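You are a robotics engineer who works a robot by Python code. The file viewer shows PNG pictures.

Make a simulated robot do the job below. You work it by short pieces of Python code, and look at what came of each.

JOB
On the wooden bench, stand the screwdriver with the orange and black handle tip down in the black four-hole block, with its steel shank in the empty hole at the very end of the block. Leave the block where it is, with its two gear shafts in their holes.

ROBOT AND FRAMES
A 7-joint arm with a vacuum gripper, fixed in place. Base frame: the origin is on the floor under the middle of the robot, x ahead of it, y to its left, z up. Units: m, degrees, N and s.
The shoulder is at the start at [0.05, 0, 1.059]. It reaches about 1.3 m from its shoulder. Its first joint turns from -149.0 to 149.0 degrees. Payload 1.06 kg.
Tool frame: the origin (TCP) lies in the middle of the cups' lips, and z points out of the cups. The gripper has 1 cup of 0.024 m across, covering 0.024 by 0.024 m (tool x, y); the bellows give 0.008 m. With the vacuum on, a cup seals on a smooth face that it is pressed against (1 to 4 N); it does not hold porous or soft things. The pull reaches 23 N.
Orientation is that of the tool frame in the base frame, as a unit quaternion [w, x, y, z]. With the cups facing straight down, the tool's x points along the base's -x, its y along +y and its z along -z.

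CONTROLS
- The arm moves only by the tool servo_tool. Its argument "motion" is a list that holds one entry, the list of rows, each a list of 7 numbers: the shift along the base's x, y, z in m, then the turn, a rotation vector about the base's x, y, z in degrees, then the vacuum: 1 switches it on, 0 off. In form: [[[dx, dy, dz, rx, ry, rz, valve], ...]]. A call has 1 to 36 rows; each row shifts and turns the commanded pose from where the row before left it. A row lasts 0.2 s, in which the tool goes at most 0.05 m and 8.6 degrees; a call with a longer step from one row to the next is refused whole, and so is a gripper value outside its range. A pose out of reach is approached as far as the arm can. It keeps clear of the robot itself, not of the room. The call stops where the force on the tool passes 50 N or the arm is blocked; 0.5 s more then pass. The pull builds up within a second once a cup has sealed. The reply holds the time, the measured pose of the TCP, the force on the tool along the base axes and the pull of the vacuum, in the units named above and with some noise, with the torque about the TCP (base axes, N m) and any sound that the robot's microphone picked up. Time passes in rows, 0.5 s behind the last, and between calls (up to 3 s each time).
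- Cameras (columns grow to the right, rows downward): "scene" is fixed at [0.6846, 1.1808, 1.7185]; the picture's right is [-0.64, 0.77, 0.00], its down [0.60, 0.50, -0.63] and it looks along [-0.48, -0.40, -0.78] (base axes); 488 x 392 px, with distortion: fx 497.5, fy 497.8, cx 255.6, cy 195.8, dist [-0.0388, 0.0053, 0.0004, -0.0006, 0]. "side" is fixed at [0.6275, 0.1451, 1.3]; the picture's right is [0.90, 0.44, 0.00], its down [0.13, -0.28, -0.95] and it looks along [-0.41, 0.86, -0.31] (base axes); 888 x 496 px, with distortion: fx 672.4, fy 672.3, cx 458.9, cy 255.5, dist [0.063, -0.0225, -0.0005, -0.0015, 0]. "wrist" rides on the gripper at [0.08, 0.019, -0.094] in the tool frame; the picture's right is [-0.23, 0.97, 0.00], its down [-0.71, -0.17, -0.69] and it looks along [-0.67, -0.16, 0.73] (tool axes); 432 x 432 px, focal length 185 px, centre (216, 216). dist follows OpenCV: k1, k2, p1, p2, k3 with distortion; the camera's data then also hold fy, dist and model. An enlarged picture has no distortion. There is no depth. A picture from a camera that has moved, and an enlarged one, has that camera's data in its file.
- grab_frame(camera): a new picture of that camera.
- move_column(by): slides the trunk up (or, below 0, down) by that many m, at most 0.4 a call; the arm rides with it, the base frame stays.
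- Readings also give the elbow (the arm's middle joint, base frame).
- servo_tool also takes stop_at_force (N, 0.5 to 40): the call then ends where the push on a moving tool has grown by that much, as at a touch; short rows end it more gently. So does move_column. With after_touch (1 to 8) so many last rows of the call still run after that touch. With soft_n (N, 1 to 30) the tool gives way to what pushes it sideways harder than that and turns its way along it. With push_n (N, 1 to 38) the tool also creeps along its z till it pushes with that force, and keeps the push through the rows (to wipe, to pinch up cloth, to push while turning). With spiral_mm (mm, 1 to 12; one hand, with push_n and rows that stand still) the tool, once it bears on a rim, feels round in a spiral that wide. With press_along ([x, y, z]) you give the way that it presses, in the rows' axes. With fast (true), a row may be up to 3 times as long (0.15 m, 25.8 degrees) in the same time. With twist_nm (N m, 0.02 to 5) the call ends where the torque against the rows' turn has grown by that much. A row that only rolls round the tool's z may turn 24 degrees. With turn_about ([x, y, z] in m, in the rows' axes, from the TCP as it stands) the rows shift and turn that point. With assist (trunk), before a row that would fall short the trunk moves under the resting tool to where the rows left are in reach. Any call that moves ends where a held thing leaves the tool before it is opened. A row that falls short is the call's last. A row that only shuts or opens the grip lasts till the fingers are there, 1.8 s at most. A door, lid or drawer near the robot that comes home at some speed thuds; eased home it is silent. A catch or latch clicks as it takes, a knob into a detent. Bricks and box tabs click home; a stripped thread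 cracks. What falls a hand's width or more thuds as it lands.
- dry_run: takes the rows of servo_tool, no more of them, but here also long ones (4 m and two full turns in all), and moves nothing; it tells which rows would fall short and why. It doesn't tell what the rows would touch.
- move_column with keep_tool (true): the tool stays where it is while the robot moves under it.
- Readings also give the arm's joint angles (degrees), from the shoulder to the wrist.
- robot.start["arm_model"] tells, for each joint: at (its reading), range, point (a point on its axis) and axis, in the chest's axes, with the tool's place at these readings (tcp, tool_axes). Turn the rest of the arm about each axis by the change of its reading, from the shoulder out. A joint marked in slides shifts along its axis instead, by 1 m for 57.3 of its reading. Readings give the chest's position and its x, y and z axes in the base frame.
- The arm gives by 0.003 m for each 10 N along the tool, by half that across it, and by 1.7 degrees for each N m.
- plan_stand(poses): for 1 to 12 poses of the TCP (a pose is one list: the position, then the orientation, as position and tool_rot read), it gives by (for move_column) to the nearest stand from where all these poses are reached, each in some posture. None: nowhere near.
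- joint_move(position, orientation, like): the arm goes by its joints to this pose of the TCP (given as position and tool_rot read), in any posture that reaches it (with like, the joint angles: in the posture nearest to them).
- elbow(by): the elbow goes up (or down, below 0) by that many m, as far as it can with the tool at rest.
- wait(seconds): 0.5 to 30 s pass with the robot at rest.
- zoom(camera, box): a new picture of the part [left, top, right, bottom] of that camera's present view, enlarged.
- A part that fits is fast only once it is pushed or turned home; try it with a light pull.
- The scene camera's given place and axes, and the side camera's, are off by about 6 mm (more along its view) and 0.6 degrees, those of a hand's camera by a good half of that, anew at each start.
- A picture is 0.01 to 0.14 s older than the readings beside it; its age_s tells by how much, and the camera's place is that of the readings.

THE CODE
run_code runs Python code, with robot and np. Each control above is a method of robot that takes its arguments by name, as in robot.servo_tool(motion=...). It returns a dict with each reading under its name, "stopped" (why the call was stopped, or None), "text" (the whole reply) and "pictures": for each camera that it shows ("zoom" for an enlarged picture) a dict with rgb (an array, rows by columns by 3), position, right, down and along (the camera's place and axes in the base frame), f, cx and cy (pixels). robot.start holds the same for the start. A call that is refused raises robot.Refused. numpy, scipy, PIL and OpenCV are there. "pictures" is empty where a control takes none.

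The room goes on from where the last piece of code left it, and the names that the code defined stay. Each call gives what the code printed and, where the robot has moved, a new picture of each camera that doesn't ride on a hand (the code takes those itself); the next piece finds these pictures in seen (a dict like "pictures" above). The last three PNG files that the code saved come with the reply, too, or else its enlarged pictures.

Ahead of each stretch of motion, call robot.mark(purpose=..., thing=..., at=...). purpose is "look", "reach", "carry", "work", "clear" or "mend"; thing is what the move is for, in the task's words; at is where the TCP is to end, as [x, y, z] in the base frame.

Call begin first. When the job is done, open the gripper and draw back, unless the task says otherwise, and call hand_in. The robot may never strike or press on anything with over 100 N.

Request:
begin()

```text
The code runs in /workdir/runs/start0.
clock: 0.0
position: [-0.1552, 0.9269, 1.1741]
tool_rot: [0.001, 0.0, 1.0, -0.001]
ft_force: [0.5, 0.2, 0.5]
torque: [0.01, 0.0, -0.02]
pull: 0.1
joint angles: [-102.5, 108.0, 14.8, 14.8, 0.0, -108.0, 102.4]
elbow: [-0.1343, 0.8352, 1.339]
trunk travel left (down, up): [-0.554, 0.156]
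chest position: [-0.0004, 0.0003, 1.0595]
chest axes: [[1.0, 0.0004, 0.0001], [-0.0004, 1.0, -0.0002], [-0.0001, 0.0002, 1.0]]
at 0 s; pictures: scene, side
```

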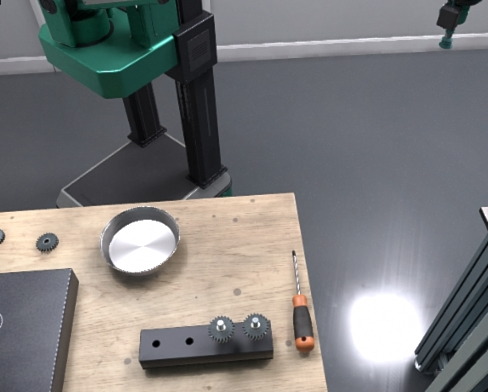

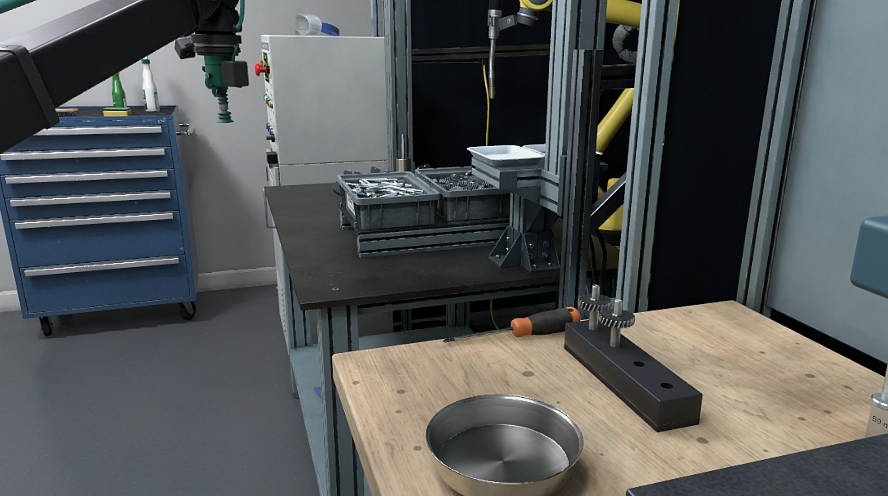

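```python
import pprint
s=robot.start
print({k:v for k,v in s.items() if k not in('pictures',)})
for k,p in s['pictures'].items():
    print(k,{a:b for a,b in p.items() if a!='rgb'})
z1=robot.zoom(camera='scene',box=[220,235,360,375])
z2=robot.zoom(camera='side',box=[430,260,730,440])
z3=robot.zoom(camera='scene',box=[120,270,290,392])
for z in (z1,z2,z3):
    p=z['pictures']['zoom']; print(p['rgb'].shape,{a:b for a,b in p.items() if a!='rgb'})
```

```text
{'stopped': None, 'text': 'clock: 0.0\nposition: [-0.1552, 0.9269, 1.1741]\ntool_rot: [0.001, 0.0, 1.0, -0.001]\nft_force: [0.5, 0.2, 0.5]\ntorque: [0.01, 0.0, -0.02]\npull: 0.1\njoint angles: [-102.5, 108.0, 14.8, 14.8, 0.0, -108.0, 102.4]\nelbow: [-0.1343, 0.8352, 1.339]\ntrunk travel left (down, up): [-0.554, 0.156]\nchest position: [-0.0004, 0.0003, 1.0595]\nchest axes: [[1.0, 0.0004, 0.0001], [-0.0004, 1.0, -0.0002], [-0.0001, 0.0002, 1.0]]', 'clock': 0.0, 'position': [-0.1552, 0.9269, 1.1741], 'tool_rot': [0.001, 0.0, 1.0, -0.001], 'ft_force': [0.5, 0.2, 0.5], 'torque': [0.01, 0.0, -0.02], 'pull': 0.1, 'joint angles': [-102.5, 108.0, 14.8, 14.8, 0.0, -108.0, 102.4], 'elbow': [-0.1343, 0.8352, 1.339], 'trunk travel left (down, up)': [-0.554, 0.156], 'chest position': [-0.0004, 0.0003, 1.0595], 'chest axes': [[1.0, 0.0004, 0.0001], [-0.0004, 1.0, -0.0002], [-0.0001, 0.0002, 1.0]], 'arm_model': {'at': [-102.45, 108.02, 14.83, 14.83, 0.0, -108.02, 102.43], 'range': [[-147.0, 147.0], [38.0, 138.0], [0.0, 18.0], [0.0, 18.0], [-164.0, 164.0], [-115.0, 115.0], [-172.0, 172.0]], 'point': [[0.0501, -0.0002, -0.1299], [0.0501, -0.0002, 0.0001], [-0.0768, 0.5744, 0.1916], [-0.134, 0.8333, 0.2779], [-0.134, 0.8333, 0.2779], [-0.1545, 0.9261, 0.3088], [-0.1545, 0.9261, 0.2438]], 'axis': [[-0.0001, 0.0002, -1.0], [0.9765, 0.2156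, 0.0], [-0.205, 0.9285, 0.3095], [-0.205, 0.9285, 0.3095], [-0.205, 0.9285, 0.3095], [0.9765, 0.2156, 0.0], [0.0, 0.0002, -1.0]], 'slides': [False, False, True, True, False, False, False], 'tcp': [-0.1545, 0.9261, 0.1158], 'tool_axes': [[-1.0, -0.0004, 0.0], [-0.0004, 1.0, 0.0002], [0.0, 0.0002, -1.0]]}}
scene {'position': array([0.6846, 1.1808, 1.7185]), 'right': array([-0.6417,  0.767 ,  0.    ]), 'down': array([ 0.5958,  0.4985, -0.6297]), 'along': array([-0.4829, -0.4041, -0.7768]), 'f': 497.5, 'cx': 255.6, 'cy': 195.8, 'fy': 497.8, 'dist': array([-0.0388,  0.0053,  0.0004, -0.0006,  0.    ]), 'model': 'radial', 'age_s': 0.086}
wrist {'position': array([-0.2343,  0.9459,  1.2685]), 'right': array([ 2.342e-01,  9.722e-01, -5.000e-04]), 'down': array([ 0.7084, -0.1703,  0.6849]), 'along': array([ 0.6658, -0.1607, -0.7286]), 'f': 185.3, 'cx': 216.0, 'cy': 216.0, 'age_s': 0.09}
side {'position': array([0.6275, 0.1451, 1.3   ]), 'right': array([0.9   , 0.4359, 0.    ]), 'down': array([ 0.1339, -0.2764, -0.9517]), 'along': array([-0.4148,  0.8565, -0.3071]), 'f': 672.4, 'cx': 458.9, 'cy': 255.5, 'fy': 672.3, 'dist': array([ 0.063 , -0.0225, -0.0005, -0.0015,  0.    ]), 'model': 'radial', 'age_s': 0.095}
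(392, 488, 3) {'position': array([0.6846, 1.1808, 1.7185]), 'right': array([-0.6417,  0.767 ,  0.    ]), 'down': array([ 0.5958,  0.4985, -0.6297]), 'along': array([-0.4829, -0.4041, -0.7768]), 'f': 1381.3, 'cx': 147.6, 'cy': -108.9, 'age_s': 0.086}
(498, 888, 3) {'position': array([0.6275, 0.1451, 1.3   ]), 'right': array([0.9   , 0.4359, 0.    ]), 'down': array([ 0.1339, -0.2764, -0.9517]), 'along': array([-0.4148,  0.8565, -0.3071]), 'f': 1869.4, 'cx': 110.0, 'cy': -12.6, 'age_s': 0.095}
(392, 488, 3) {'position': array([0.6846, 1.1808, 1.7185]), 'right': array([-0.6417,  0.767 ,  0.    ]), 'down': array([ 0.5958,  0.4985, -0.6297]), 'along': array([-0.4829, -0.4041, -0.7768]), 'f': 1417.4, 'cx': 389.2, 'cy': -191.6, 'age_s': 0.086}
at 0 s; pictures: 002_zoom.png, 003_zoom.png, 004_zoom.png
```

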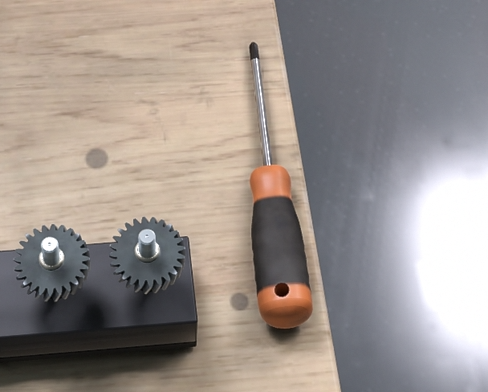

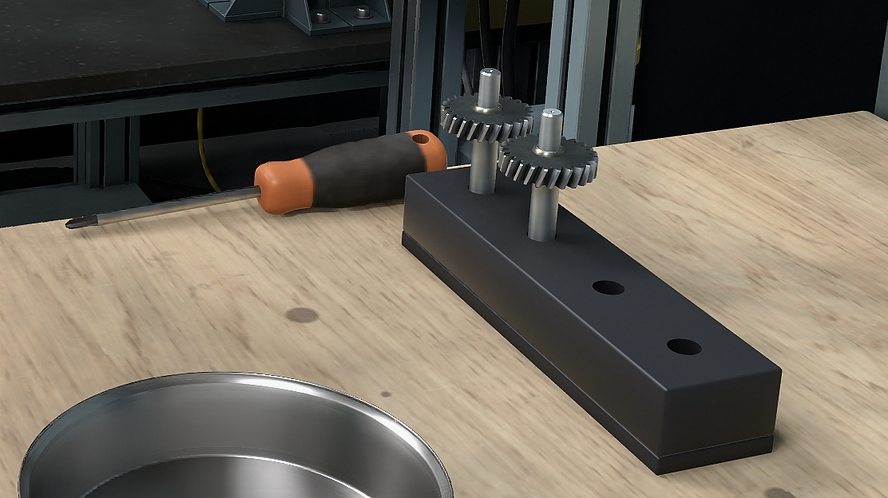

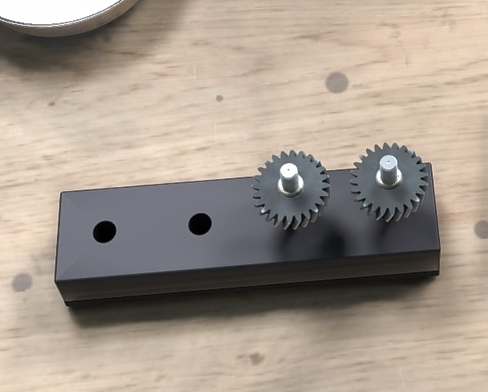

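```python
import cv2
from PIL import Image
from scipy.spatial.transform import Rotation as Rot
def ray(p,u,v):
    if 'dist' in p:
        K=np.array([[p['f'],0,p['cx']],[0,p['fy'],p['cy']],[0,0,1]])
        x,y=cv2.undistortPoints(np.array([[[u,v]]],float),K,np.array(p['dist']))[0,0]
    else:
        x=(u-p['cx'])/p['f'];y=(v-p['cy'])/p['f']
    d=x*np.array(p['right'])+y*np.array(p['down'])+np.array(p['along'])
    return np.array(p['position']),d/np.linalg.norm(d)
def tri(*rs):
    A=np.zeros((3,3));b=np.zeros(3)
    for o,d in rs:
        M=np.eye(3)-np.outer(d,d);A+=M;b+=M@o
    X=np.linalg.solve(A,b)
    return X,[round(float(np.linalg.norm(np.cross(X-o,d))),4) for o,d in rs]
def proj(p,X):
    d=np.array(X)-p['position'];z=d@p['along']
    return np.array([p['cx']+p['f']*(d@p['right'])/z,p['cy']+p['f']*(d@p['down'])/z])
def onz(p,u,v,z):
    o,d=ray(p,u,v);return o+d*(z-o[2])/d[2]
Z1,Z2,Z3=[z['pictures']['zoom'] for z in(z1,z2,z3)]
np.set_printoptions(precision=4,suppress=True)
print('tip',tri(ray(Z1,253,42),ray(Z2,66,224)))
print('handle front',tri(ray(Z1,268.5,168),ray(Z2,257,192)))
print('hang hole',tri(ray(Z1,282,290),ray(Z2,421,138)))
print('end hole',tri(ray(Z3,105,232),ray(Z2,684,346)))
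print('2 hole',tri(ray(Z3,200,224),ray(Z2,608.5,287)))
print('shaft1',tri(ray(Z3,289,171),ray(Z2,552,112)))
print('shaft2',tri(ray(Z3,388.5,162),ray(Z2,490,71)))
print('corner a',tri(ray(Z3,60,192),ray(Z2,665,390)))
print('corner b',tri(ray(Z3,55,282),ray(Z2,781,370)))
print('corner b bottom',tri(ray(Z3,66,306),ray(Z2,772,452)))
print('knot',tri(ray(Z3,336,82),ray(Z2,301,315)))
print('knot',tri(ray(Z3,219.5,98),ray(Z2,386,394)))
a=robot.zoom(camera='scene',box=[262,287,344,353])['pictures']['zoom']
b=robot.zoom(camera='side',box=[436,285,596,365])['pictures']['zoom']
w0=robot.grab_frame(camera='wrist')['pictures']['wrist']
Image.fromarray(a['rgb']).resize((976,784),Image.LANCZOS).save('a.png');Image.fromarray(b['rgb']).save('b.png');Image.fromarray(w0['rgb']).resize((864,864),Image.LANCZOS).save('w.png')
```

```text
tip (array([0.2359, 0.9004, 0.9026]), [0.0015, 0.0015])
handle front (array([0.3102, 0.9685, 0.9074]), [0.0023, 0.0023])
hang hole (array([0.3783, 1.0279, 0.9269]), [0.0018, 0.0018])
end hole (array([0.5421, 0.848 , 0.9329]), [0.0009, 0.0009])
2 hole (array([0.5039, 0.8866, 0.9332]), [0.0011, 0.0011])
shaft1 (array([0.4659, 0.9253, 0.9933]), [0.0016, 0.0016])
shaft2 (array([0.4274, 0.9638, 0.9937]), [0.0019, 0.0019])
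corner a (array([0.5419, 0.8097, 0.9327]), [0.0004, 0.0004])
corner b (array([0.5796, 0.8473, 0.9316]), [0.0006, 0.0006])
corner b bottom (array([0.5801, 0.8474, 0.8949]), [0.0006, 0.0006])
knot (array([0.3709, 0.8728, 0.8959]), [0.0011, 0.0011])
knot (array([0.4273, 0.8229, 0.8955]), [0.0011, 0.0011])
at 0 s; pictures: a.png, b.png, w.png
```

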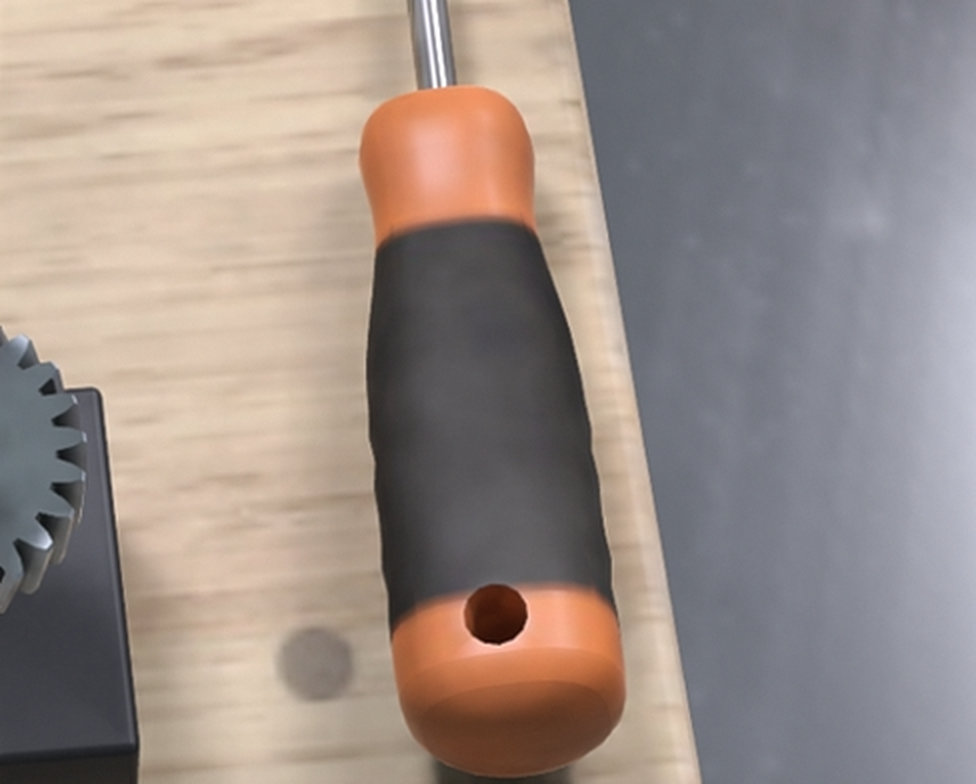

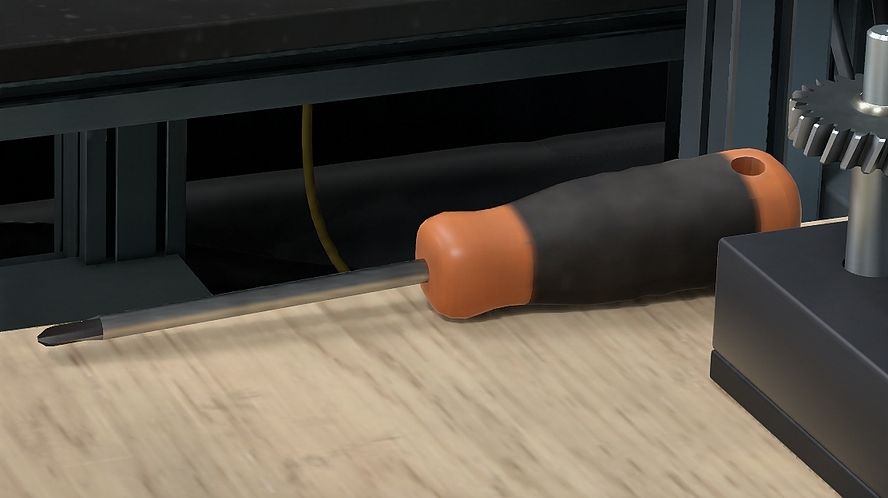

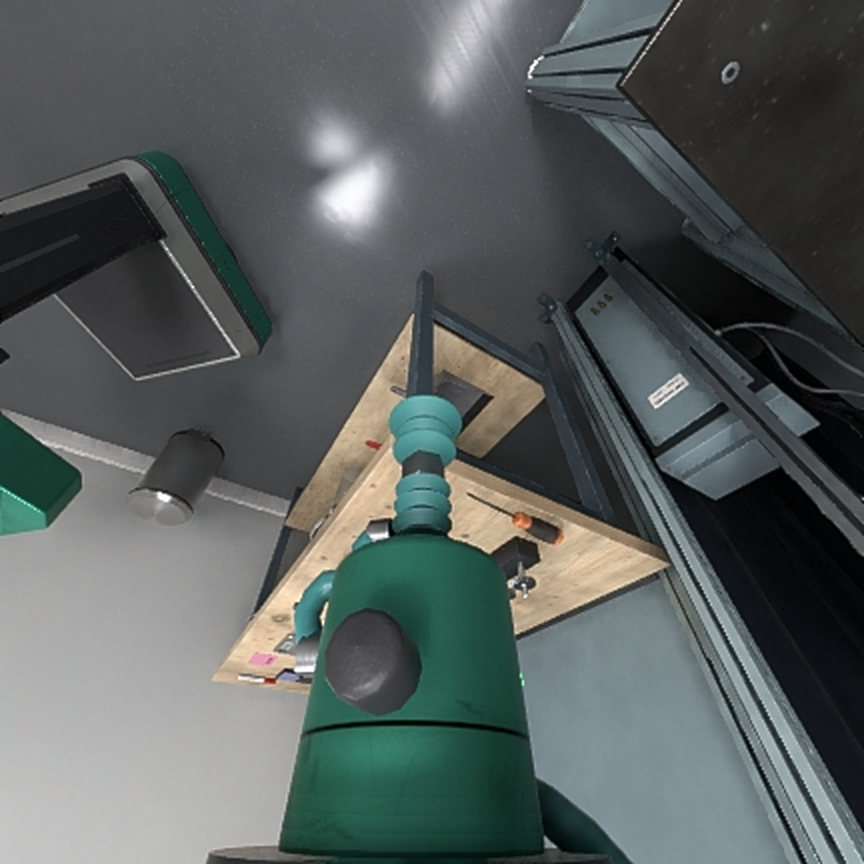

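```python
S0=s['pictures']['scene'];D0=s['pictures']['side']
c1=robot.zoom(camera='scene',box=[406,0,488,66])['pictures']['zoom']
c2=robot.zoom(camera='side',box=[150,55,298,138])['pictures']['zoom']
def mark(p,pts,name,sc=2,circles=()):
    im=cv2.resize(np.ascontiguousarray(p['rgb']),None,fx=sc,fy=sc,interpolation=cv2.INTER_CUBIC)
    for X in pts:
        u,v=(proj(p,X))*sc
        cv2.drawMarker(im,(int(round(u)),int(round(v))),(255,0,0),cv2.MARKER_CROSS,12,1)
    for C,n,r in circles:
        n=np.array(n,float);e1=np.cross(n,[0.3,0.5,0.1]);e1/=np.linalg.norm(e1);e2=np.cross(n,e1)
        P=np.array([proj(p,np.array(C)+r*(np.cos(t)*e1+np.sin(t)*e2))*sc for t in np.linspace(0,2*np.pi,60)])
        cv2.polylines(im,[np.round(P).astype(np.int32)],True,(255,255,0),1)
    Image.fromarray(im).save(name)
P0=np.array(s['position'])
mark(c1,[P0],'a.png',2,[(P0,[0,0,1],0.012)]);mark(c2,[P0],'b.png',1,[(P0,[0,0,1],0.012)])
print('bowl rim centre',tri(ray(S0,140.5,240),ray(D0,504,436)))
print('bench corner',tri(ray(S0,294,193),ray(D0,333,354)))
print('plate corner',tri(ray(S0,72,269),ray(D0,627,490)))
wz=robot.zoom(camera='wrist',box=[222,232,294,304])['pictures']['zoom']
mark(wz,[[0.2359,0.9004,0.9026],[0.3102,0.9685,0.9074],[0.3783,1.0279,0.9269],[0.4274,0.9638,0.9937]],'w.png',2)
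```

```text
bowl rim centre (array([0.4197, 0.6743, 0.9339]), [0.0, 0.0])
bench corner (array([0.116 , 0.8115, 0.8961]), [0.001, 0.001])
plate corner (array([0.5454, 0.6328, 0.9432]), [0.0005, 0.0005])
at 0 s; pictures: a.png, b.png, w.png
```

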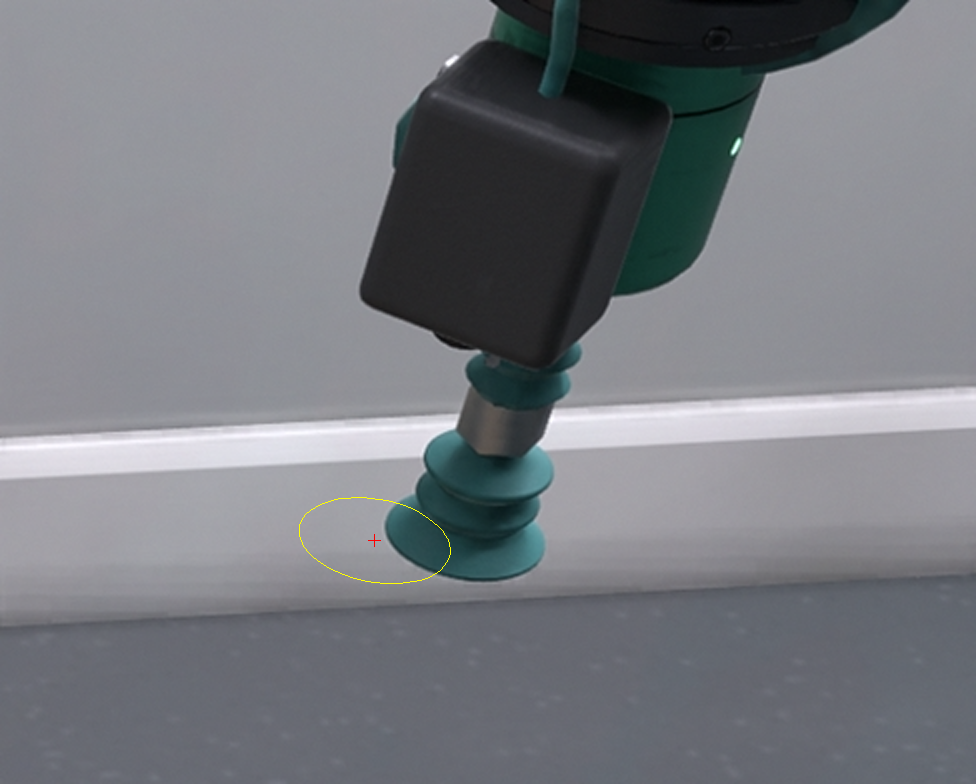

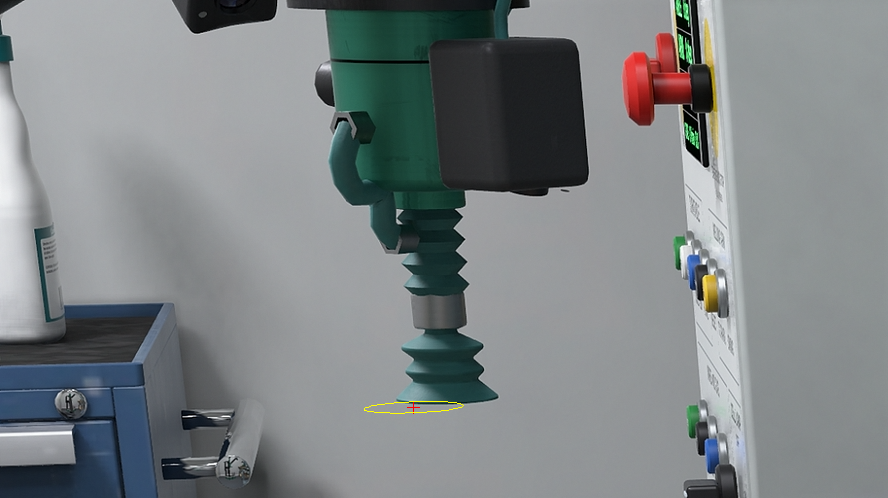

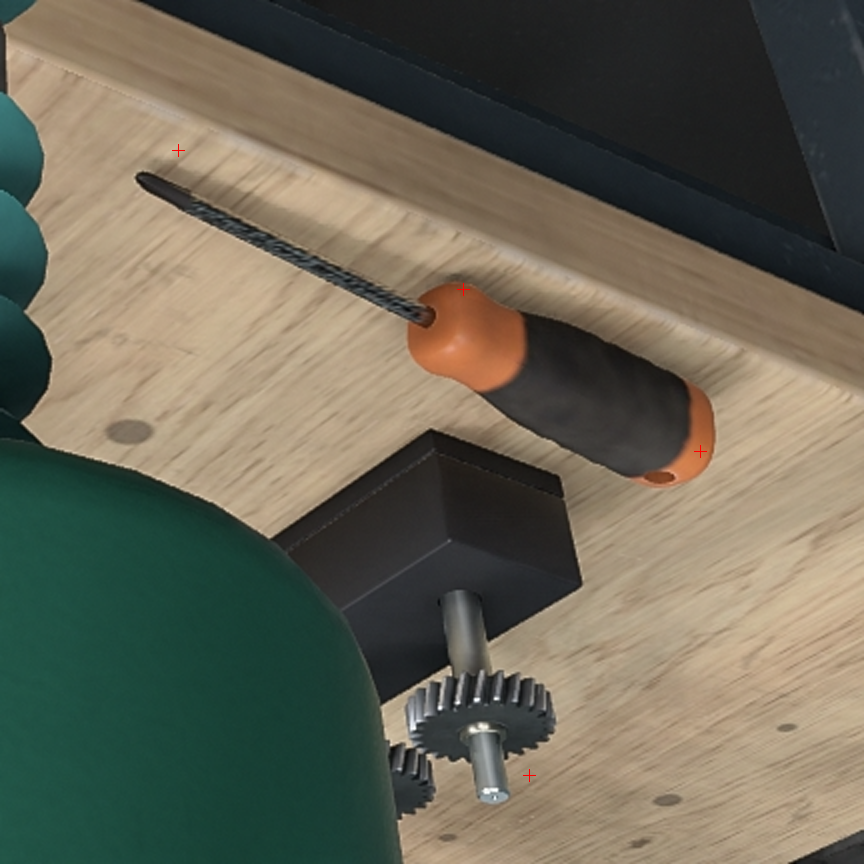

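```python
from scipy.optimize import least_squares
def Rq(q): return Rot.from_quat([q[1],q[2],q[3],q[0]])
def qR(R): x=R.as_quat(); return [float(x[3]),float(x[0]),float(x[1]),float(x[2])]
CAM={'scene':0,'side':1,'wrist':2}
def corr(p,c):
    A=np.array([p['right'],p['down'],p['along']]).T
    A2=A@Rot.from_rotvec(c[3:6]).as_matrix()
    q=dict(p);q['position']=np.array(p['position'])+A@c[:3];q['right'],q['down'],q['along']=A2.T
    return q
obs=[] # cam,pic,name or fixed point,u,v,sigma(m)
def ob(cam,p,n,u,v,sg=0.0005): obs.append((cam,{k:x for k,x in p.items() if k!='rgb'},n,u,v,sg))
for n,a_,b_ in [('tip',(253,42),(66,224)),('hang',(282,290),(421,138))]:
    ob('scene',Z1,n,*a_);ob('side',Z2,n,*b_)
for n,a_,b_ in [('H',(105,232),(684,346)),('H2',(200,224),(608.5,287)),('s1',(289,171),(552,112)),('s2',(388.5,162),(490,71)),('cb',(55,282),(781,370)),('k1',(336,82),(301,315)),('k2',(219.5,98),(386,394))]:
    ob('scene',Z3,n,*a_);ob('side',Z2,n,*b_)
ob('scene',c1,P0,465/2,535/2);ob('side',c2,P0,448,398.5)
for n,u,v in [('tip',136,177),('hang',660,477),('s2',493,796),('k1',129,432)]: ob('wrist',wz,n,u/2,v/2,0.001)
wc=robot.zoom(camera='wrist',box=[176,180,248,252])['pictures']['zoom']
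mark(wc,[P0],'w.png',2,[(P0,[0,0,1],0.012)])
def bundle(verbose=True):
    names=sorted({o[2] for o in obs if isinstance(o[2],str)})
    X0=[tri(*[ray(o[1],o[3],o[4]) for o in obs if isinstance(o[2],str) and o[2]==n])[0] for n in names]
    pri=np.array([[.004,.004,.007]+[np.radians(.4)]*3]*2+[[.002,.002,.004]+[np.radians(.25)]*3]).ravel()
    def f(x):
        C=x[:18].reshape(3,6);X=x[18:].reshape(-1,3);r=list(x[:18]/pri)
        for cam,p,n,u,v,sg in obs:
            q=corr(p,C[CAM[cam]]);Y=X[names.index(n)] if isinstance(n,str) else n
            r+=list((proj(q,Y)-[u,v])/q['f']*((Y-q['position'])@q['along'])/sg)
        return np.array(r)
    r=least_squares(f,np.r_[np.zeros(18),np.ravel(X0)],x_scale=0.001)
    C=r.x[:18].reshape(3,6);PT=dict(zip(names,r.x[18:].reshape(-1,3)))
    sd=np.sqrt(np.diag(np.linalg.inv(r.jac.T@r.jac)))[18:].reshape(-1,3)
    if verbose:
        print(np.c_[C[:,:3]*1000,np.degrees(C[:,3:])]);print('rms',np.sqrt(np.mean(r.fun[18:]**2)),'max',np.abs(r.fun[18:]).max())
        for n,e in zip(names,sd): print(n,PT[n],e)
    return C,PT
C,PT=bundle()
AM=s['arm_model']
def fk(q,chest=np.array(s['chest position'])):
    T=np.eye(4)
    for i in range(7):
        d=q[i]-AM['at'][i];ax=np.array(AM['axis'][i]);pt=np.array(AM['point'][i]);M=np.eye(4)
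        if AM['slides'][i]: M[:3,3]=ax*d/57.3
        else:
            R=Rot.from_rotvec(ax*np.radians(d)).as_matrix();M[:3,:3]=R;M[:3,3]=pt-R@pt
        T=T@M
    return T[:3,:3]@AM['tcp']+T[:3,3]+chest,Rot.from_matrix(T[:3,:3]@np.array(AM['tool_axes']).T)
def ik(P,R,q0):
    def f(q):
        p,r=fk(q);return np.r_[(p-P)*100,(r*R.inv()).as_rotvec()*20,q[2]-q[3],(q-q0)*1e-5]
    return least_squares(f,q0).x
def Rdown(az): 
    x=np.array([np.cos(np.radians(az)),np.sin(np.radians(az)),0]);z=np.array([0,0,-1.]);return Rot.from_matrix(np.c_[x,np.cross(z,x),z])
q0=np.array(s['joint angles'])
for xaz in (132,115):
  for faz in (42,30):
    Pg=np.array([0.345,0.99,0.925]);Rg=Rdown(xaz);q=ik(Pg,Rg,q0);print(xaz,faz,q.round(0))
    Rf=Rot.from_euler('z',faz-42,degrees=True)*Rot.from_rotvec(np.pi/2*np.array([np.sin(np.radians(42)),-np.cos(np.radians(42)),0]))*Rg
    Pf=np.array([0.53,0.83,1.11])
    for t in np.linspace(0,1,11)[1:]:
        q=ik(Pg+(Pf-Pg)*t,Rot.from_rotvec((Rf*Rg.inv()).as_rotvec()*t)*Rg,q)
    print('   ',q.round(0),Rf.apply([0,0,1]))
```

```text
[[-3.5428 -0.0451 10.1087  0.1658 -0.4075 -0.0212]
 [-0.397  -0.0078 -5.3044 -0.0066 -0.2338 -0.5257]
 [ 0.4075 -0.5218 -1.195   0.0455  0.0251 -0.0658]]
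rms 0.19027047813872067 max 0.6828367474645347
H [0.5429 0.8405 0.9378] [0.0031 0.0026 0.0024]
H2 [0.505  0.8784 0.9379] [0.003  0.0025 0.0023]
cb [0.5802 0.8402 0.9367] [0.0033 0.0027 0.0025]
hang [0.38   1.017  0.9316] [0.0025 0.0021 0.0022]
k1 [0.3733 0.8635 0.9   ] [0.0025 0.0022 0.0021]
k2 [0.4295 0.8144 0.8999] [0.0027 0.0024 0.0022]
s1 [0.4668 0.9167 0.9973] [0.0027 0.0022 0.0021]
s2 [0.4286 0.9543 0.9976] [0.0026 0.0021 0.002 ]
tip [0.2393 0.8895 0.9058] [0.0021 0.0018 0.0018]
132 42 [-73.  93.  16.  16.  -0. -93. 121.]
    [-64.  94.   9.   9. -81. -23. 170.] [0.7431 0.6691 0.    ]
132 30 [-73.  93.  16.  16.  -0. -93. 121.]
    [-67.  94.   9.   9. -85. -37. 174.] [ 0.866  0.5   -0.   ]
115 42 [-73.  93.  16.  16.  -0. -93. 138.]
    [-64.  94.   9.   9. -81. -23. 187.] [ 0.7431  0.6691 -0.    ]
115 30 [-73.  93.  16.  16.  -0. -93. 138.]
    [-67.  94.   9.   9. -85. -37. 191.] [ 0.866  0.5   -0.   ]
at 0 s; pictures: w.png
```

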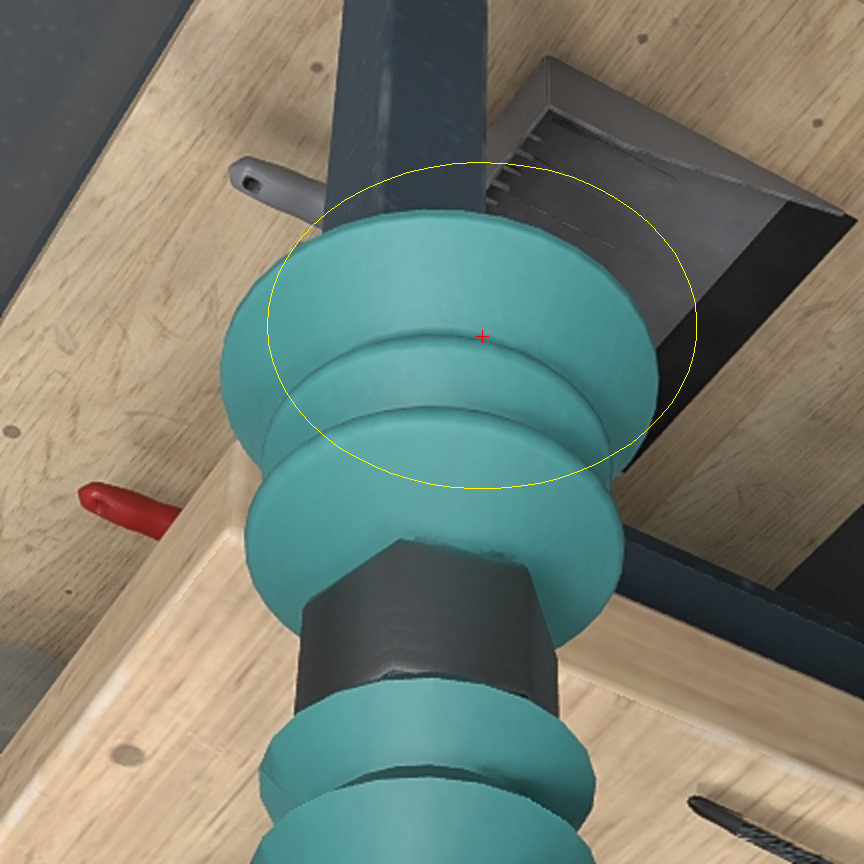

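```python
ob('wrist',wc,P0,440/2,388/2,0.0004)
C,PT=bundle()
print('post foot',onz(corr(S0,C[0]),425,360,0), 'other bench corner',tri(ray(corr(S0,C[0]),481,208),ray(corr(D0,C[1]),302,303)))
def rows_path(Ps,R0,R1,n,valve,rot_win=(0,1)):
    """Bezier path through control points Ps with eased speed"""
    Ps=np.array(Ps,float)
    def bez(t):
        Q=Ps.copy()
        while len(Q)>1: Q=Q[:-1]*(1-t)+Q[1:]*t
        return Q[0]
    tt=np.linspace(0,1,400);B=np.array([bez(t) for t in tt]);L=np.r_[0,np.cumsum(np.linalg.norm(np.diff(B,axis=0),axis=1))]
    ease=lambda x:(lambda y:y*y*(3-2*y))(np.clip(x,0,1))
    k=np.linspace(0,1,n+1);pos=np.array([bez(np.interp(e*L[-1],L,tt)) for e in ease(k)])
    rv=np.degrees((R1*R0.inv()).as_rotvec());fr=ease((k-rot_win[0])/(rot_win[1]-rot_win[0]))
    return [[*map(float,pos[i+1]-pos[i]),*map(float,rv*(fr[i+1]-fr[i])),valve] for i in range(n)]
ax=PT['hang']-PT['tip'];ax[2]=0;ax/=np.linalg.norm(ax)
G=PT['hang']-0.033*ax;print(G,np.degrees(np.arctan2(ax[1],ax[0])))
Hov=G+[0,0,0.04]
rows=rows_path([P0,[0.15,0.96,1.16],Hov+[0,0,0.14],Hov],Rq(s['tool_rot']),Rdown(152),20,0)
print(np.linalg.norm(np.array(rows)[:,:3],axis=1).max())
print(robot.dry_run(motion=[rows])['text'])
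```

```text
[[-3.3917  0.3384 10.7488  0.132  -0.3485 -0.1948]
 [ 0.238   0.6364 -4.5017  0.0214 -0.282  -0.4989]
 [ 2.3036 -2.7738 -1.5371 -0.0056 -0.0217 -0.0147]]
rms 0.19371457200671202 max 0.6021860848712107
H [0.5424 0.8423 0.9366] [0.0031 0.0023 0.0022]
H2 [0.5044 0.8801 0.9368] [0.0029 0.0022 0.0021]
cb [0.5796 0.842  0.9355] [0.0032 0.0024 0.0022]
hang [0.3791 1.0184 0.9307] [0.0025 0.0019 0.002 ]
k1 [0.3726 0.865  0.8989] [0.0024 0.0019 0.0019]
k2 [0.4288 0.816  0.8987] [0.0027 0.0021 0.002 ]
s1 [0.4662 0.9182 0.9964] [0.0027 0.002  0.0019]
s2 [0.4279 0.9557 0.9967] [0.0026 0.0019 0.0019]
tip [0.2385 0.8909 0.9049] [0.002  0.0016 0.0017]
post foot [-0.1945  1.2063  0.    ] other bench corner (array([-0.1933,  1.1177,  0.8002]), [0.0005, 0.0005])
[0.3547 0.9963 0.9307] 42.20256906777516
0.04473502468405359
every row is in reach
at 0 s; pictures: scene, side
```

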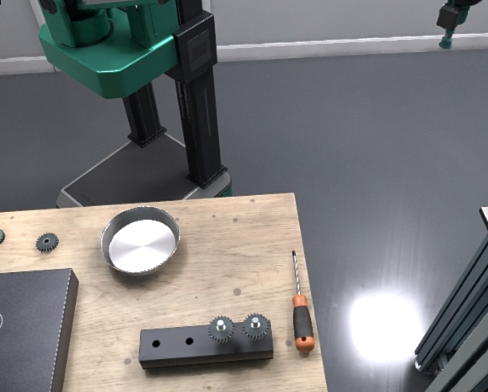

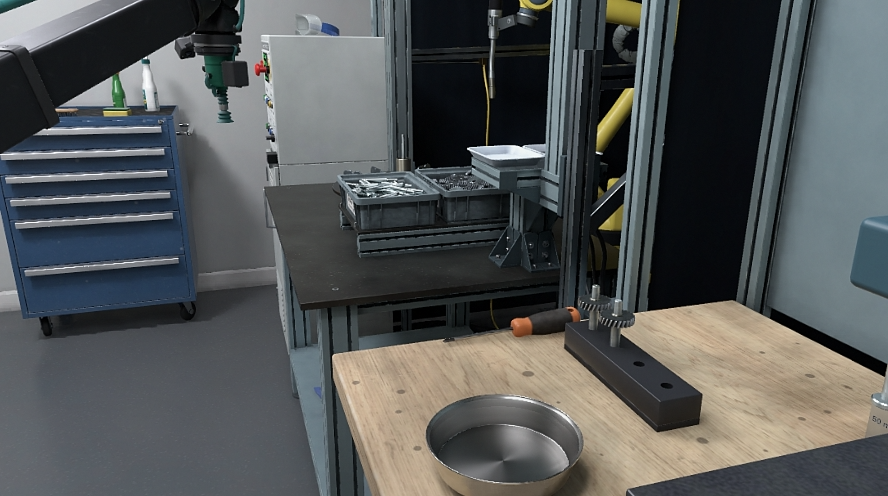

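```python
robot.mark(purpose='reach',thing='screwdriver with the orange and black handle',at=[float(x) for x in Hov])
r=robot.servo_tool(motion=[rows]);print(r['text'])
P1=np.array(r['position'])
w1=robot.grab_frame(camera='wrist')['pictures']['wrist']
a1=robot.zoom(camera='scene',box=[262,287,344,353])['pictures']['zoom']
b1=robot.zoom(camera='side',box=[470,265,618,348])['pictures']['zoom']
mark(corr(a1,C[0]),[P1,G],'a.png',2,[(P1,[0,0,1],0.012)]);mark(corr(b1,C[1]),[P1,G],'b.png',1,[(P1,[0,0,1],0.012)]);mark(corr(w1,C[2]),[G]+list(PT.values()),'w.png',2)
```

```text
clock: 4.5
position: [0.3566, 0.9959, 0.9707]
tool_rot: [-0.002, 0.239, 0.971, 0.001]
ft_force: [-0.3, 0.0, 0.0]
torque: [0.02, 0.02, 0.01]
pull: 0.1
joint angles: [-72.9, 95.7, 16.2, 16.2, 0.3, -95.5, 100.6]
elbow: [0.3267, 0.9011, 1.1518]
joints allow a turn about the tool's z of: [70.0, -270.0]
trunk travel left (down, up): [-0.554, 0.156]
chest position: [-0.0004, 0.0003, 1.0595]
chest axes: [[1.0, 0.0, 0.0001], [0.0, 1.0, -0.0002], [-0.0001, 0.0002, 1.0]]
at 4 s; pictures: scene, side, a.png, b.png, w.png
```

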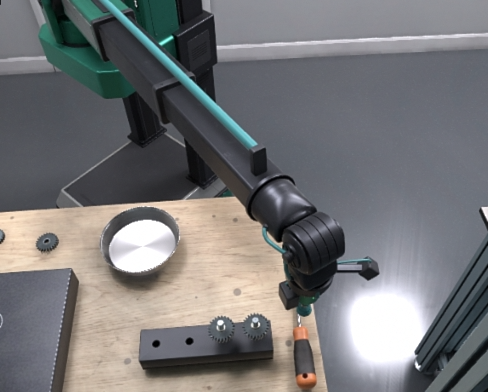

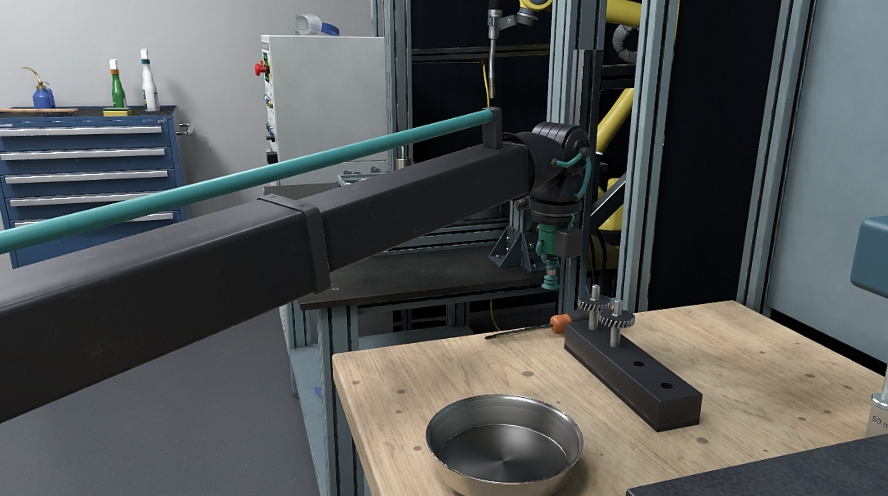

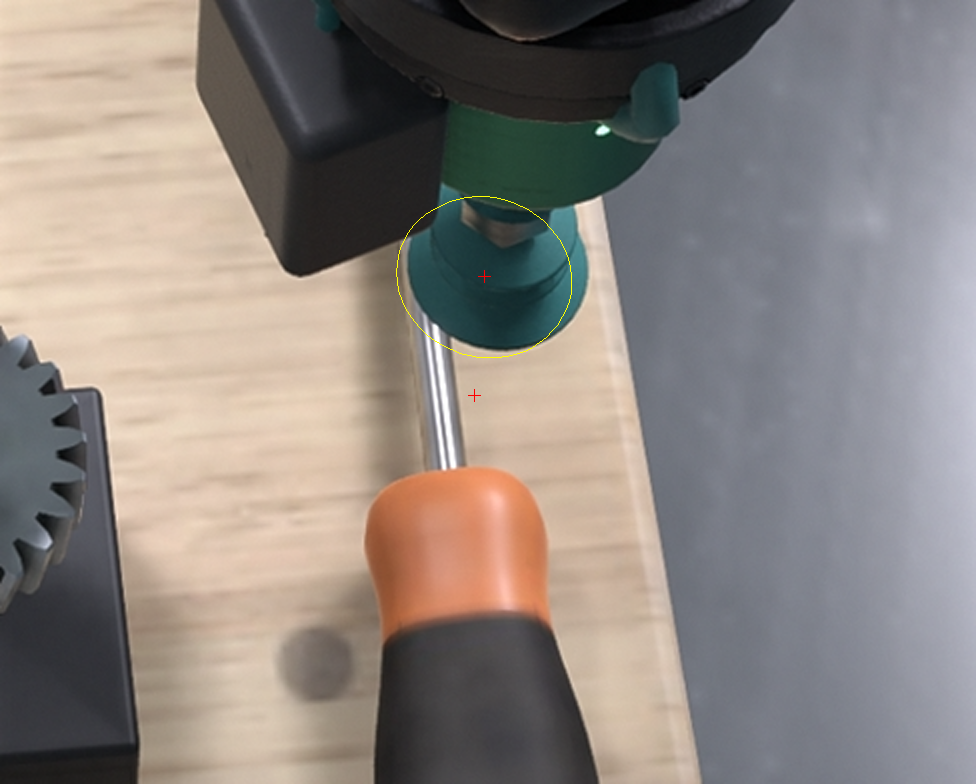

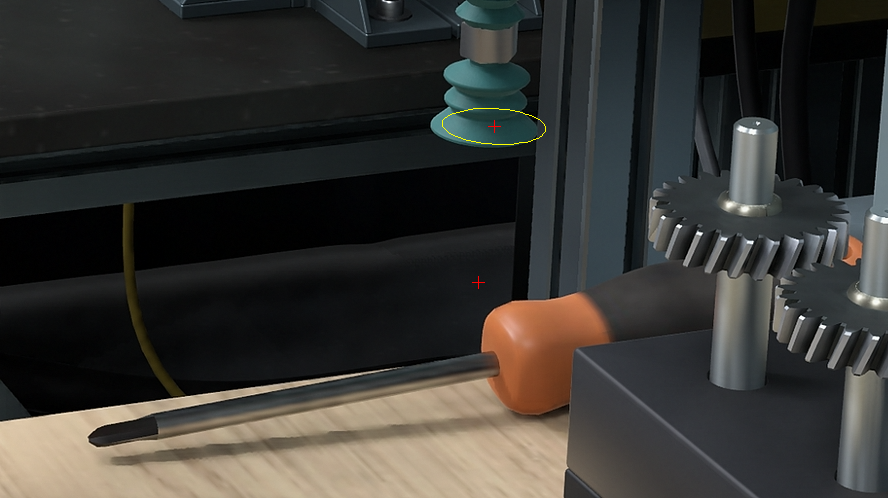

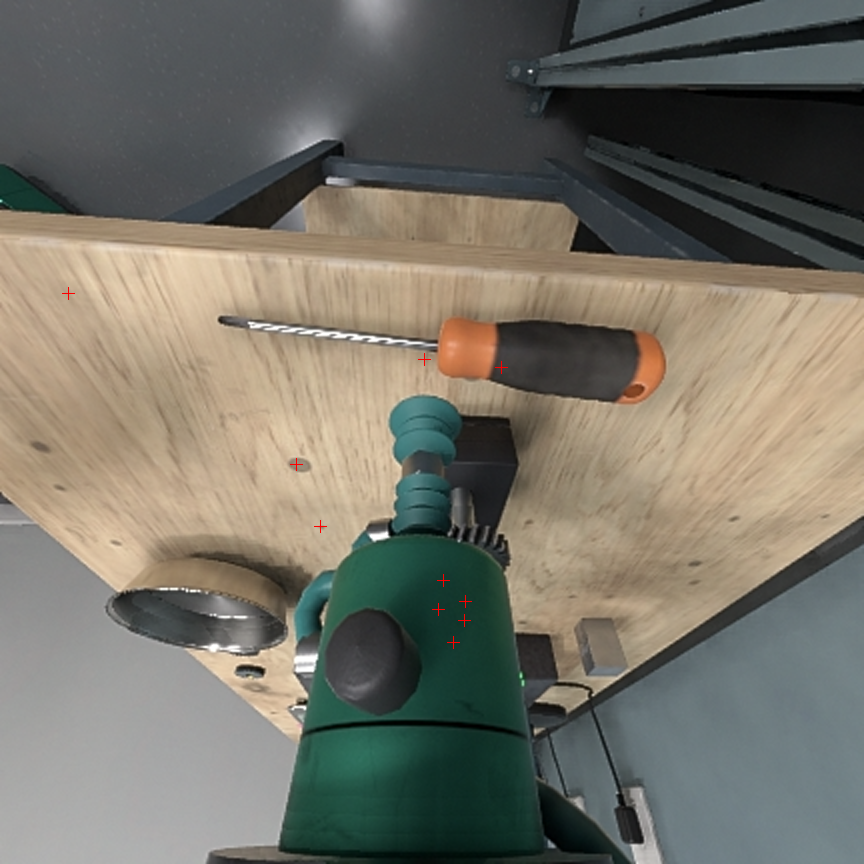

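```python
ob('scene',a1,P1,498/2,268/2,0.0005);ob('side',b1,P1,483,127,0.0005)
a2=robot.zoom(camera='scene',box=[262,322,348,391])['pictures']['zoom']
b2=robot.zoom(camera='side',box=[470,265,618,348])['pictures']['zoom']
w2=robot.zoom(camera='wrist',box=[205,125,345,265])['pictures']['zoom']
w3=robot.zoom(camera='wrist',box=[95,140,235,280])['pictures']['zoom']
print('side diff',np.abs(cv2.GaussianBlur(b2['rgb'].astype(float)-b1['rgb'],(0,0),2)).max())
mark(corr(a2,C[0]),[],'a.png',2);mark(corr(w2,C[2]),[],'b.png',2);mark(corr(w3,C[2]),[],'w.png',2)
```

```text
side diff 1.3055374210765405
at 4 s; pictures: a.png, b.png, w.png
```

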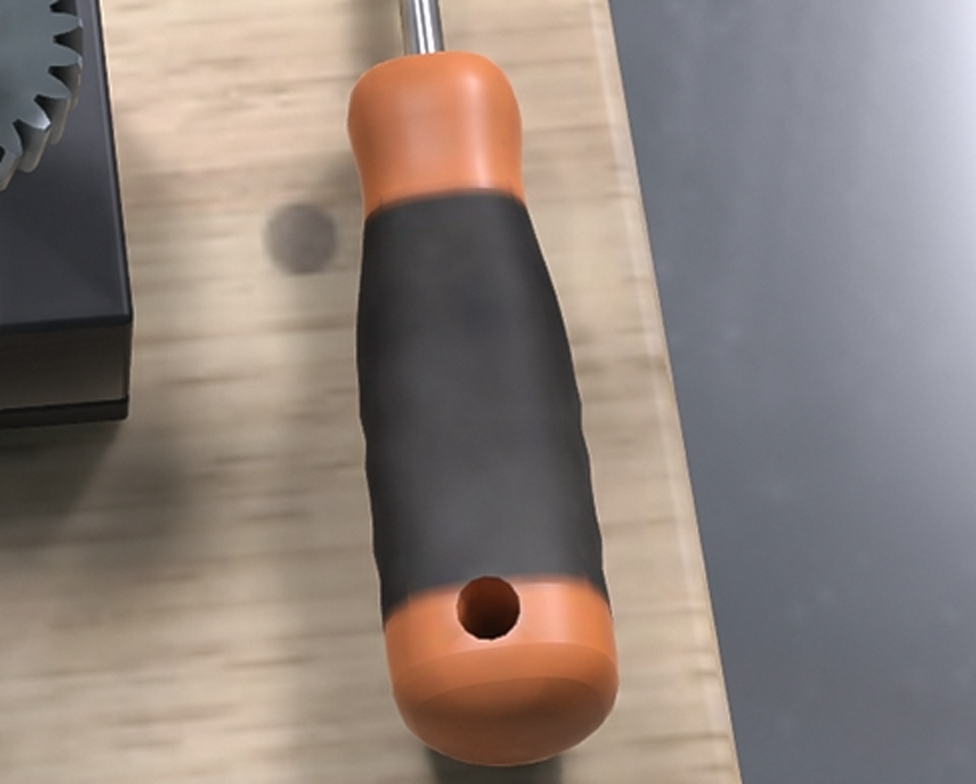

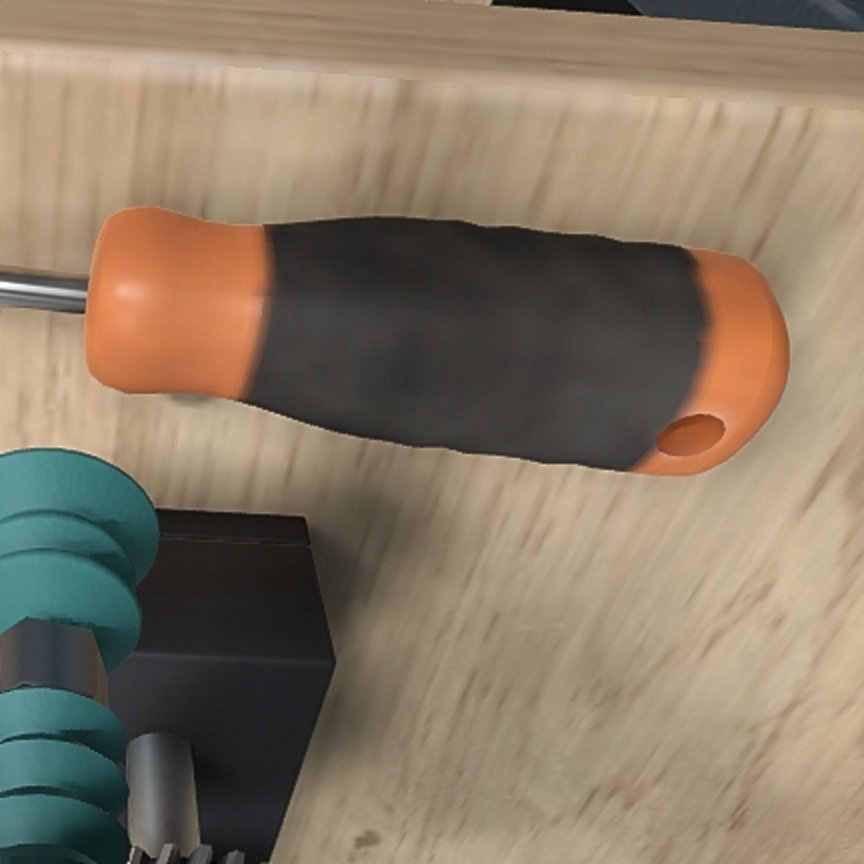

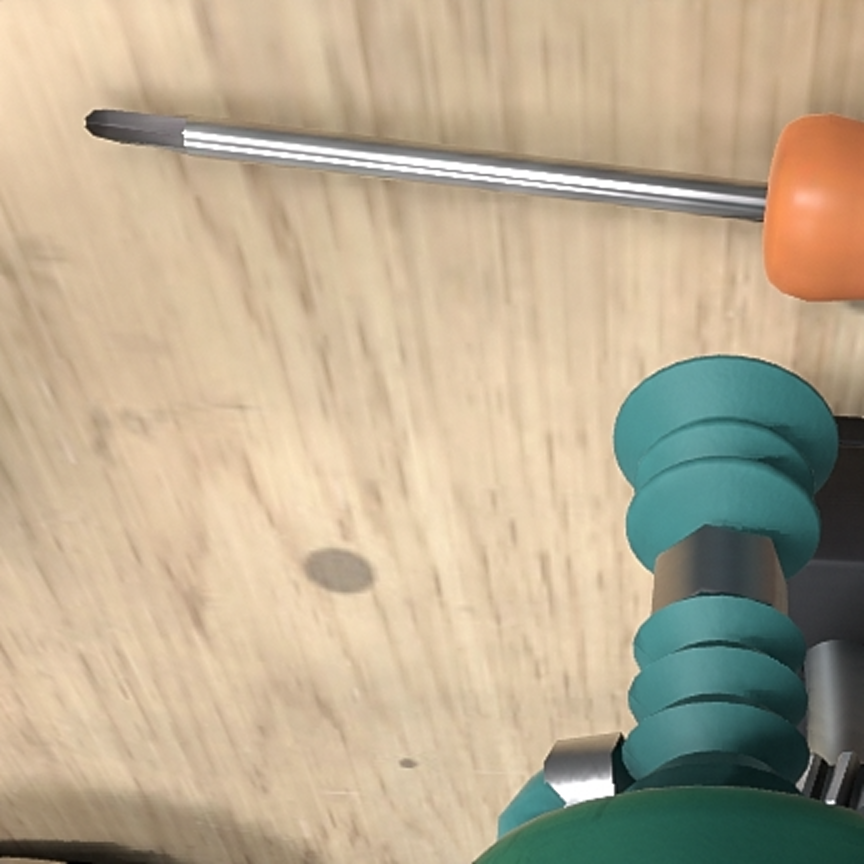

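```python
ob('wrist',w3,'k1',339/2,571/2);ob('wrist',w3,'k2',408/2,763/2)
ob('wrist',w3,'tipN',85/2,123/2);ob('side',b1,'tipN',88,439)
ob('wrist',w2,'hangN',691/2,435/2);ob('scene',a2,'hangN',488/2,607/2)
ob('wrist',w2,'cc',335/2,662/2);ob('scene',a2,'cc',132/2,321/2)
C,PT=bundle()
A2=corr(a2,C[0]);W2=corr(w2,C[2]);W3=corr(w3,C[2]);B1=corr(b1,C[1]);A1=corr(a1,C[0])
def mid(p,a,b,sc=2):
    o,d1=ray(p,a[0]/sc,a[1]/sc);o,d2=ray(p,b[0]/sc,b[1]/sc);d=d1+d2;return o,d/np.linalg.norm(d)
mids=[mid(A2,(348,122),(521,112)),mid(A2,(357,345),(572,332)),mid(A2,(365,460),(586,446)),mid(A2,(372,550),(601,536)),mid(A2,(385,650),(616,636)),
      mid(A1,(428,465),(465,463)),mid(A1,(417,345),(453,343)),
      mid(W2,(145,207),(133,393)),mid(W2,(410,216),(395,443)),mid(W2,(530,227),(515,458)),mid(W2,(670,243),(655,474)),mid(W2,(20,272),(18,309)),
      mid(W3,(190,119),(187,154)),mid(B1,(158,414),(160,438),1),mid(B1,(480,353),(483,378),1)]
def lined(o,d,A,u):
    n=np.cross(d,u);return (A-o)@n/np.linalg.norm(n)
def fitaxis(mids,T0,u0):
    e1=np.cross(u0,[0.3,0.2,0.9]);e1/=np.linalg.norm(e1);e2=np.cross(u0,e1)
    def g(x):
        u=u0+x[2]*e1+x[3]*e2;return T0+x[0]*e1+x[1]*e2,u/np.linalg.norm(u)
    r=least_squares(lambda x:[lined(o,d,*g(x))*1000 for o,d in mids],np.zeros(4));print('res mm',r.fun.round(2));return g(r.x)
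T,U=fitaxis(mids,PT['tipN'],ax);print(T,U,np.degrees(np.arctan2(U[1],U[0])),np.degrees(np.arcsin(U[2])))
def prof(p,pts):
    out=[]
    for a in pts:
        o,d=ray(p,a[0]/2,a[1]/2);t=np.linalg.lstsq(np.c_[U,-d],o-T,rcond=None)[0][0];out.append((round(t*1000,1),round(abs(lined(o,d,T,U))*1000,1)))
    print([(float(a),float(b)) for a,b in out])
prof(W2,[(88,280),(145,207),(230,225),(300,222),(380,216),(450,220),(530,227),(600,236),(690,248),(750,260)])
prof(A2,[(348,122),(364,210),(357,345),(360,420),(365,460),(372,550),(385,650)])
print('hang along',(PT['hangN']-T)@U,PT['hangN']-T-U*((PT['hangN']-T)@U))
print(robot.grab_frame(camera='side')['text'])
```

```text
[[-4.3865 -0.1239  6.8636  0.0779 -0.3986 -0.0958]
 [ 0.0068  0.8247 -8.8176  0.0375 -0.1702 -0.627 ]
 [ 2.3001 -2.8589 -2.3453 -0.1367 -0.058  -0.0387]]
rms 0.24268844160374659 max 0.7983544033392934
H [0.5454 0.8413 0.9374] [0.0006 0.0008 0.0009]
H2 [0.5073 0.8793 0.9376] [0.0006 0.0007 0.0008]
cb [0.5827 0.841  0.9363] [0.0006 0.0008 0.0009]
cc [0.4309 0.9935 0.9372] [0.0005 0.0006 0.0008]
hang [0.3818 1.0183 0.9313] [0.0005 0.0006 0.0007]
hangN [0.4289 1.0563 0.9316] [0.0006 0.0005 0.0009]
k1 [0.3751 0.8644 0.8992] [0.0005 0.0006 0.0006]
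k2 [0.4315 0.8149 0.8992] [0.0005 0.0007 0.0007]
s1 [0.4689 0.9176 0.9973] [0.0005 0.0007 0.0007]
s2 [0.4305 0.9554 0.9975] [0.0005 0.0006 0.0007]
tip [0.2406 0.8903 0.9051] [0.0006 0.0006 0.0006]
tipN [0.2874 0.9265 0.9039] [0.0006 0.0007 0.0006]
res mm [-0.02  0.29 -0.19 -0.23 -0.03 -0.11  0.41 -0.02  0.    0.13  0.16 -0.41
  0.04 -0.2   0.13]
[0.2875 0.9264 0.9043] [0.7255 0.6855 0.0617] 43.37762027691139 3.5355874877655036
[(103.6, 2.3), (110.9, 13.8), (123.8, 12.6), (134.1, 14.2), (145.7, 16.4), (156.1, 16.9), (168.1, 17.3), (178.7, 17.1), (192.4, 16.9), (201.8, 16.2)]
[(110.4, 13.1), (124.9, 12.2), (146.0, 15.5), (157.4, 16.3), (163.5, 16.2), (177.0, 16.7), (191.6, 16.4)]
hang along 0.19331096576907555 [ 0.0012 -0.0027  0.0154]
taken
at 4 s; pictures: none, as the robot has not moved
```

```python
def camA(p): return np.array([p['right'],p['down'],p['along']]).T
ws=s['pictures']['wrist'];Rs=Rq(s['tool_rot']).as_matrix()
Rtc=Rs.T@camA(ws);ptc=Rs.T@(ws['position']-P0);print(ptc)
def tool_from(p):
    R=Rot.from_matrix(camA(p)@Rtc.T);return p['position']-R.apply(ptc),R
for p in (w0,wz,wc,w1,w2,w3,robot.grab_frame(camera='wrist')['pictures']['wrist']):
    a_,R_=tool_from(p);print(a_,np.round(qR(R_),4))
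print(Hov,P1)
```

```text
[ 0.0789  0.0188 -0.0946]
[-0.1552  0.9269  1.1741] [ 0.001 -0.     1.    -0.001]
[-0.1552  0.9269  1.1741] [ 0.001 -0.     1.    -0.001]
[-0.1552  0.9269  1.1741] [ 0.001 -0.     1.    -0.001]
[0.3557 0.9971 0.9713] [-0.001   0.2398  0.9708  0.0007]
[0.3557 0.9971 0.9713] [-0.001   0.2398  0.9708  0.0007]
[0.3557 0.9971 0.9713] [-0.001   0.2398  0.9708  0.0007]
[0.3557 0.9971 0.9713] [-0.001   0.2398  0.9708  0.0007]
[0.3547 0.9963 0.9707] [0.3566 0.9959 0.9707]
at 4 s; pictures: none, as the robot has not moved
```

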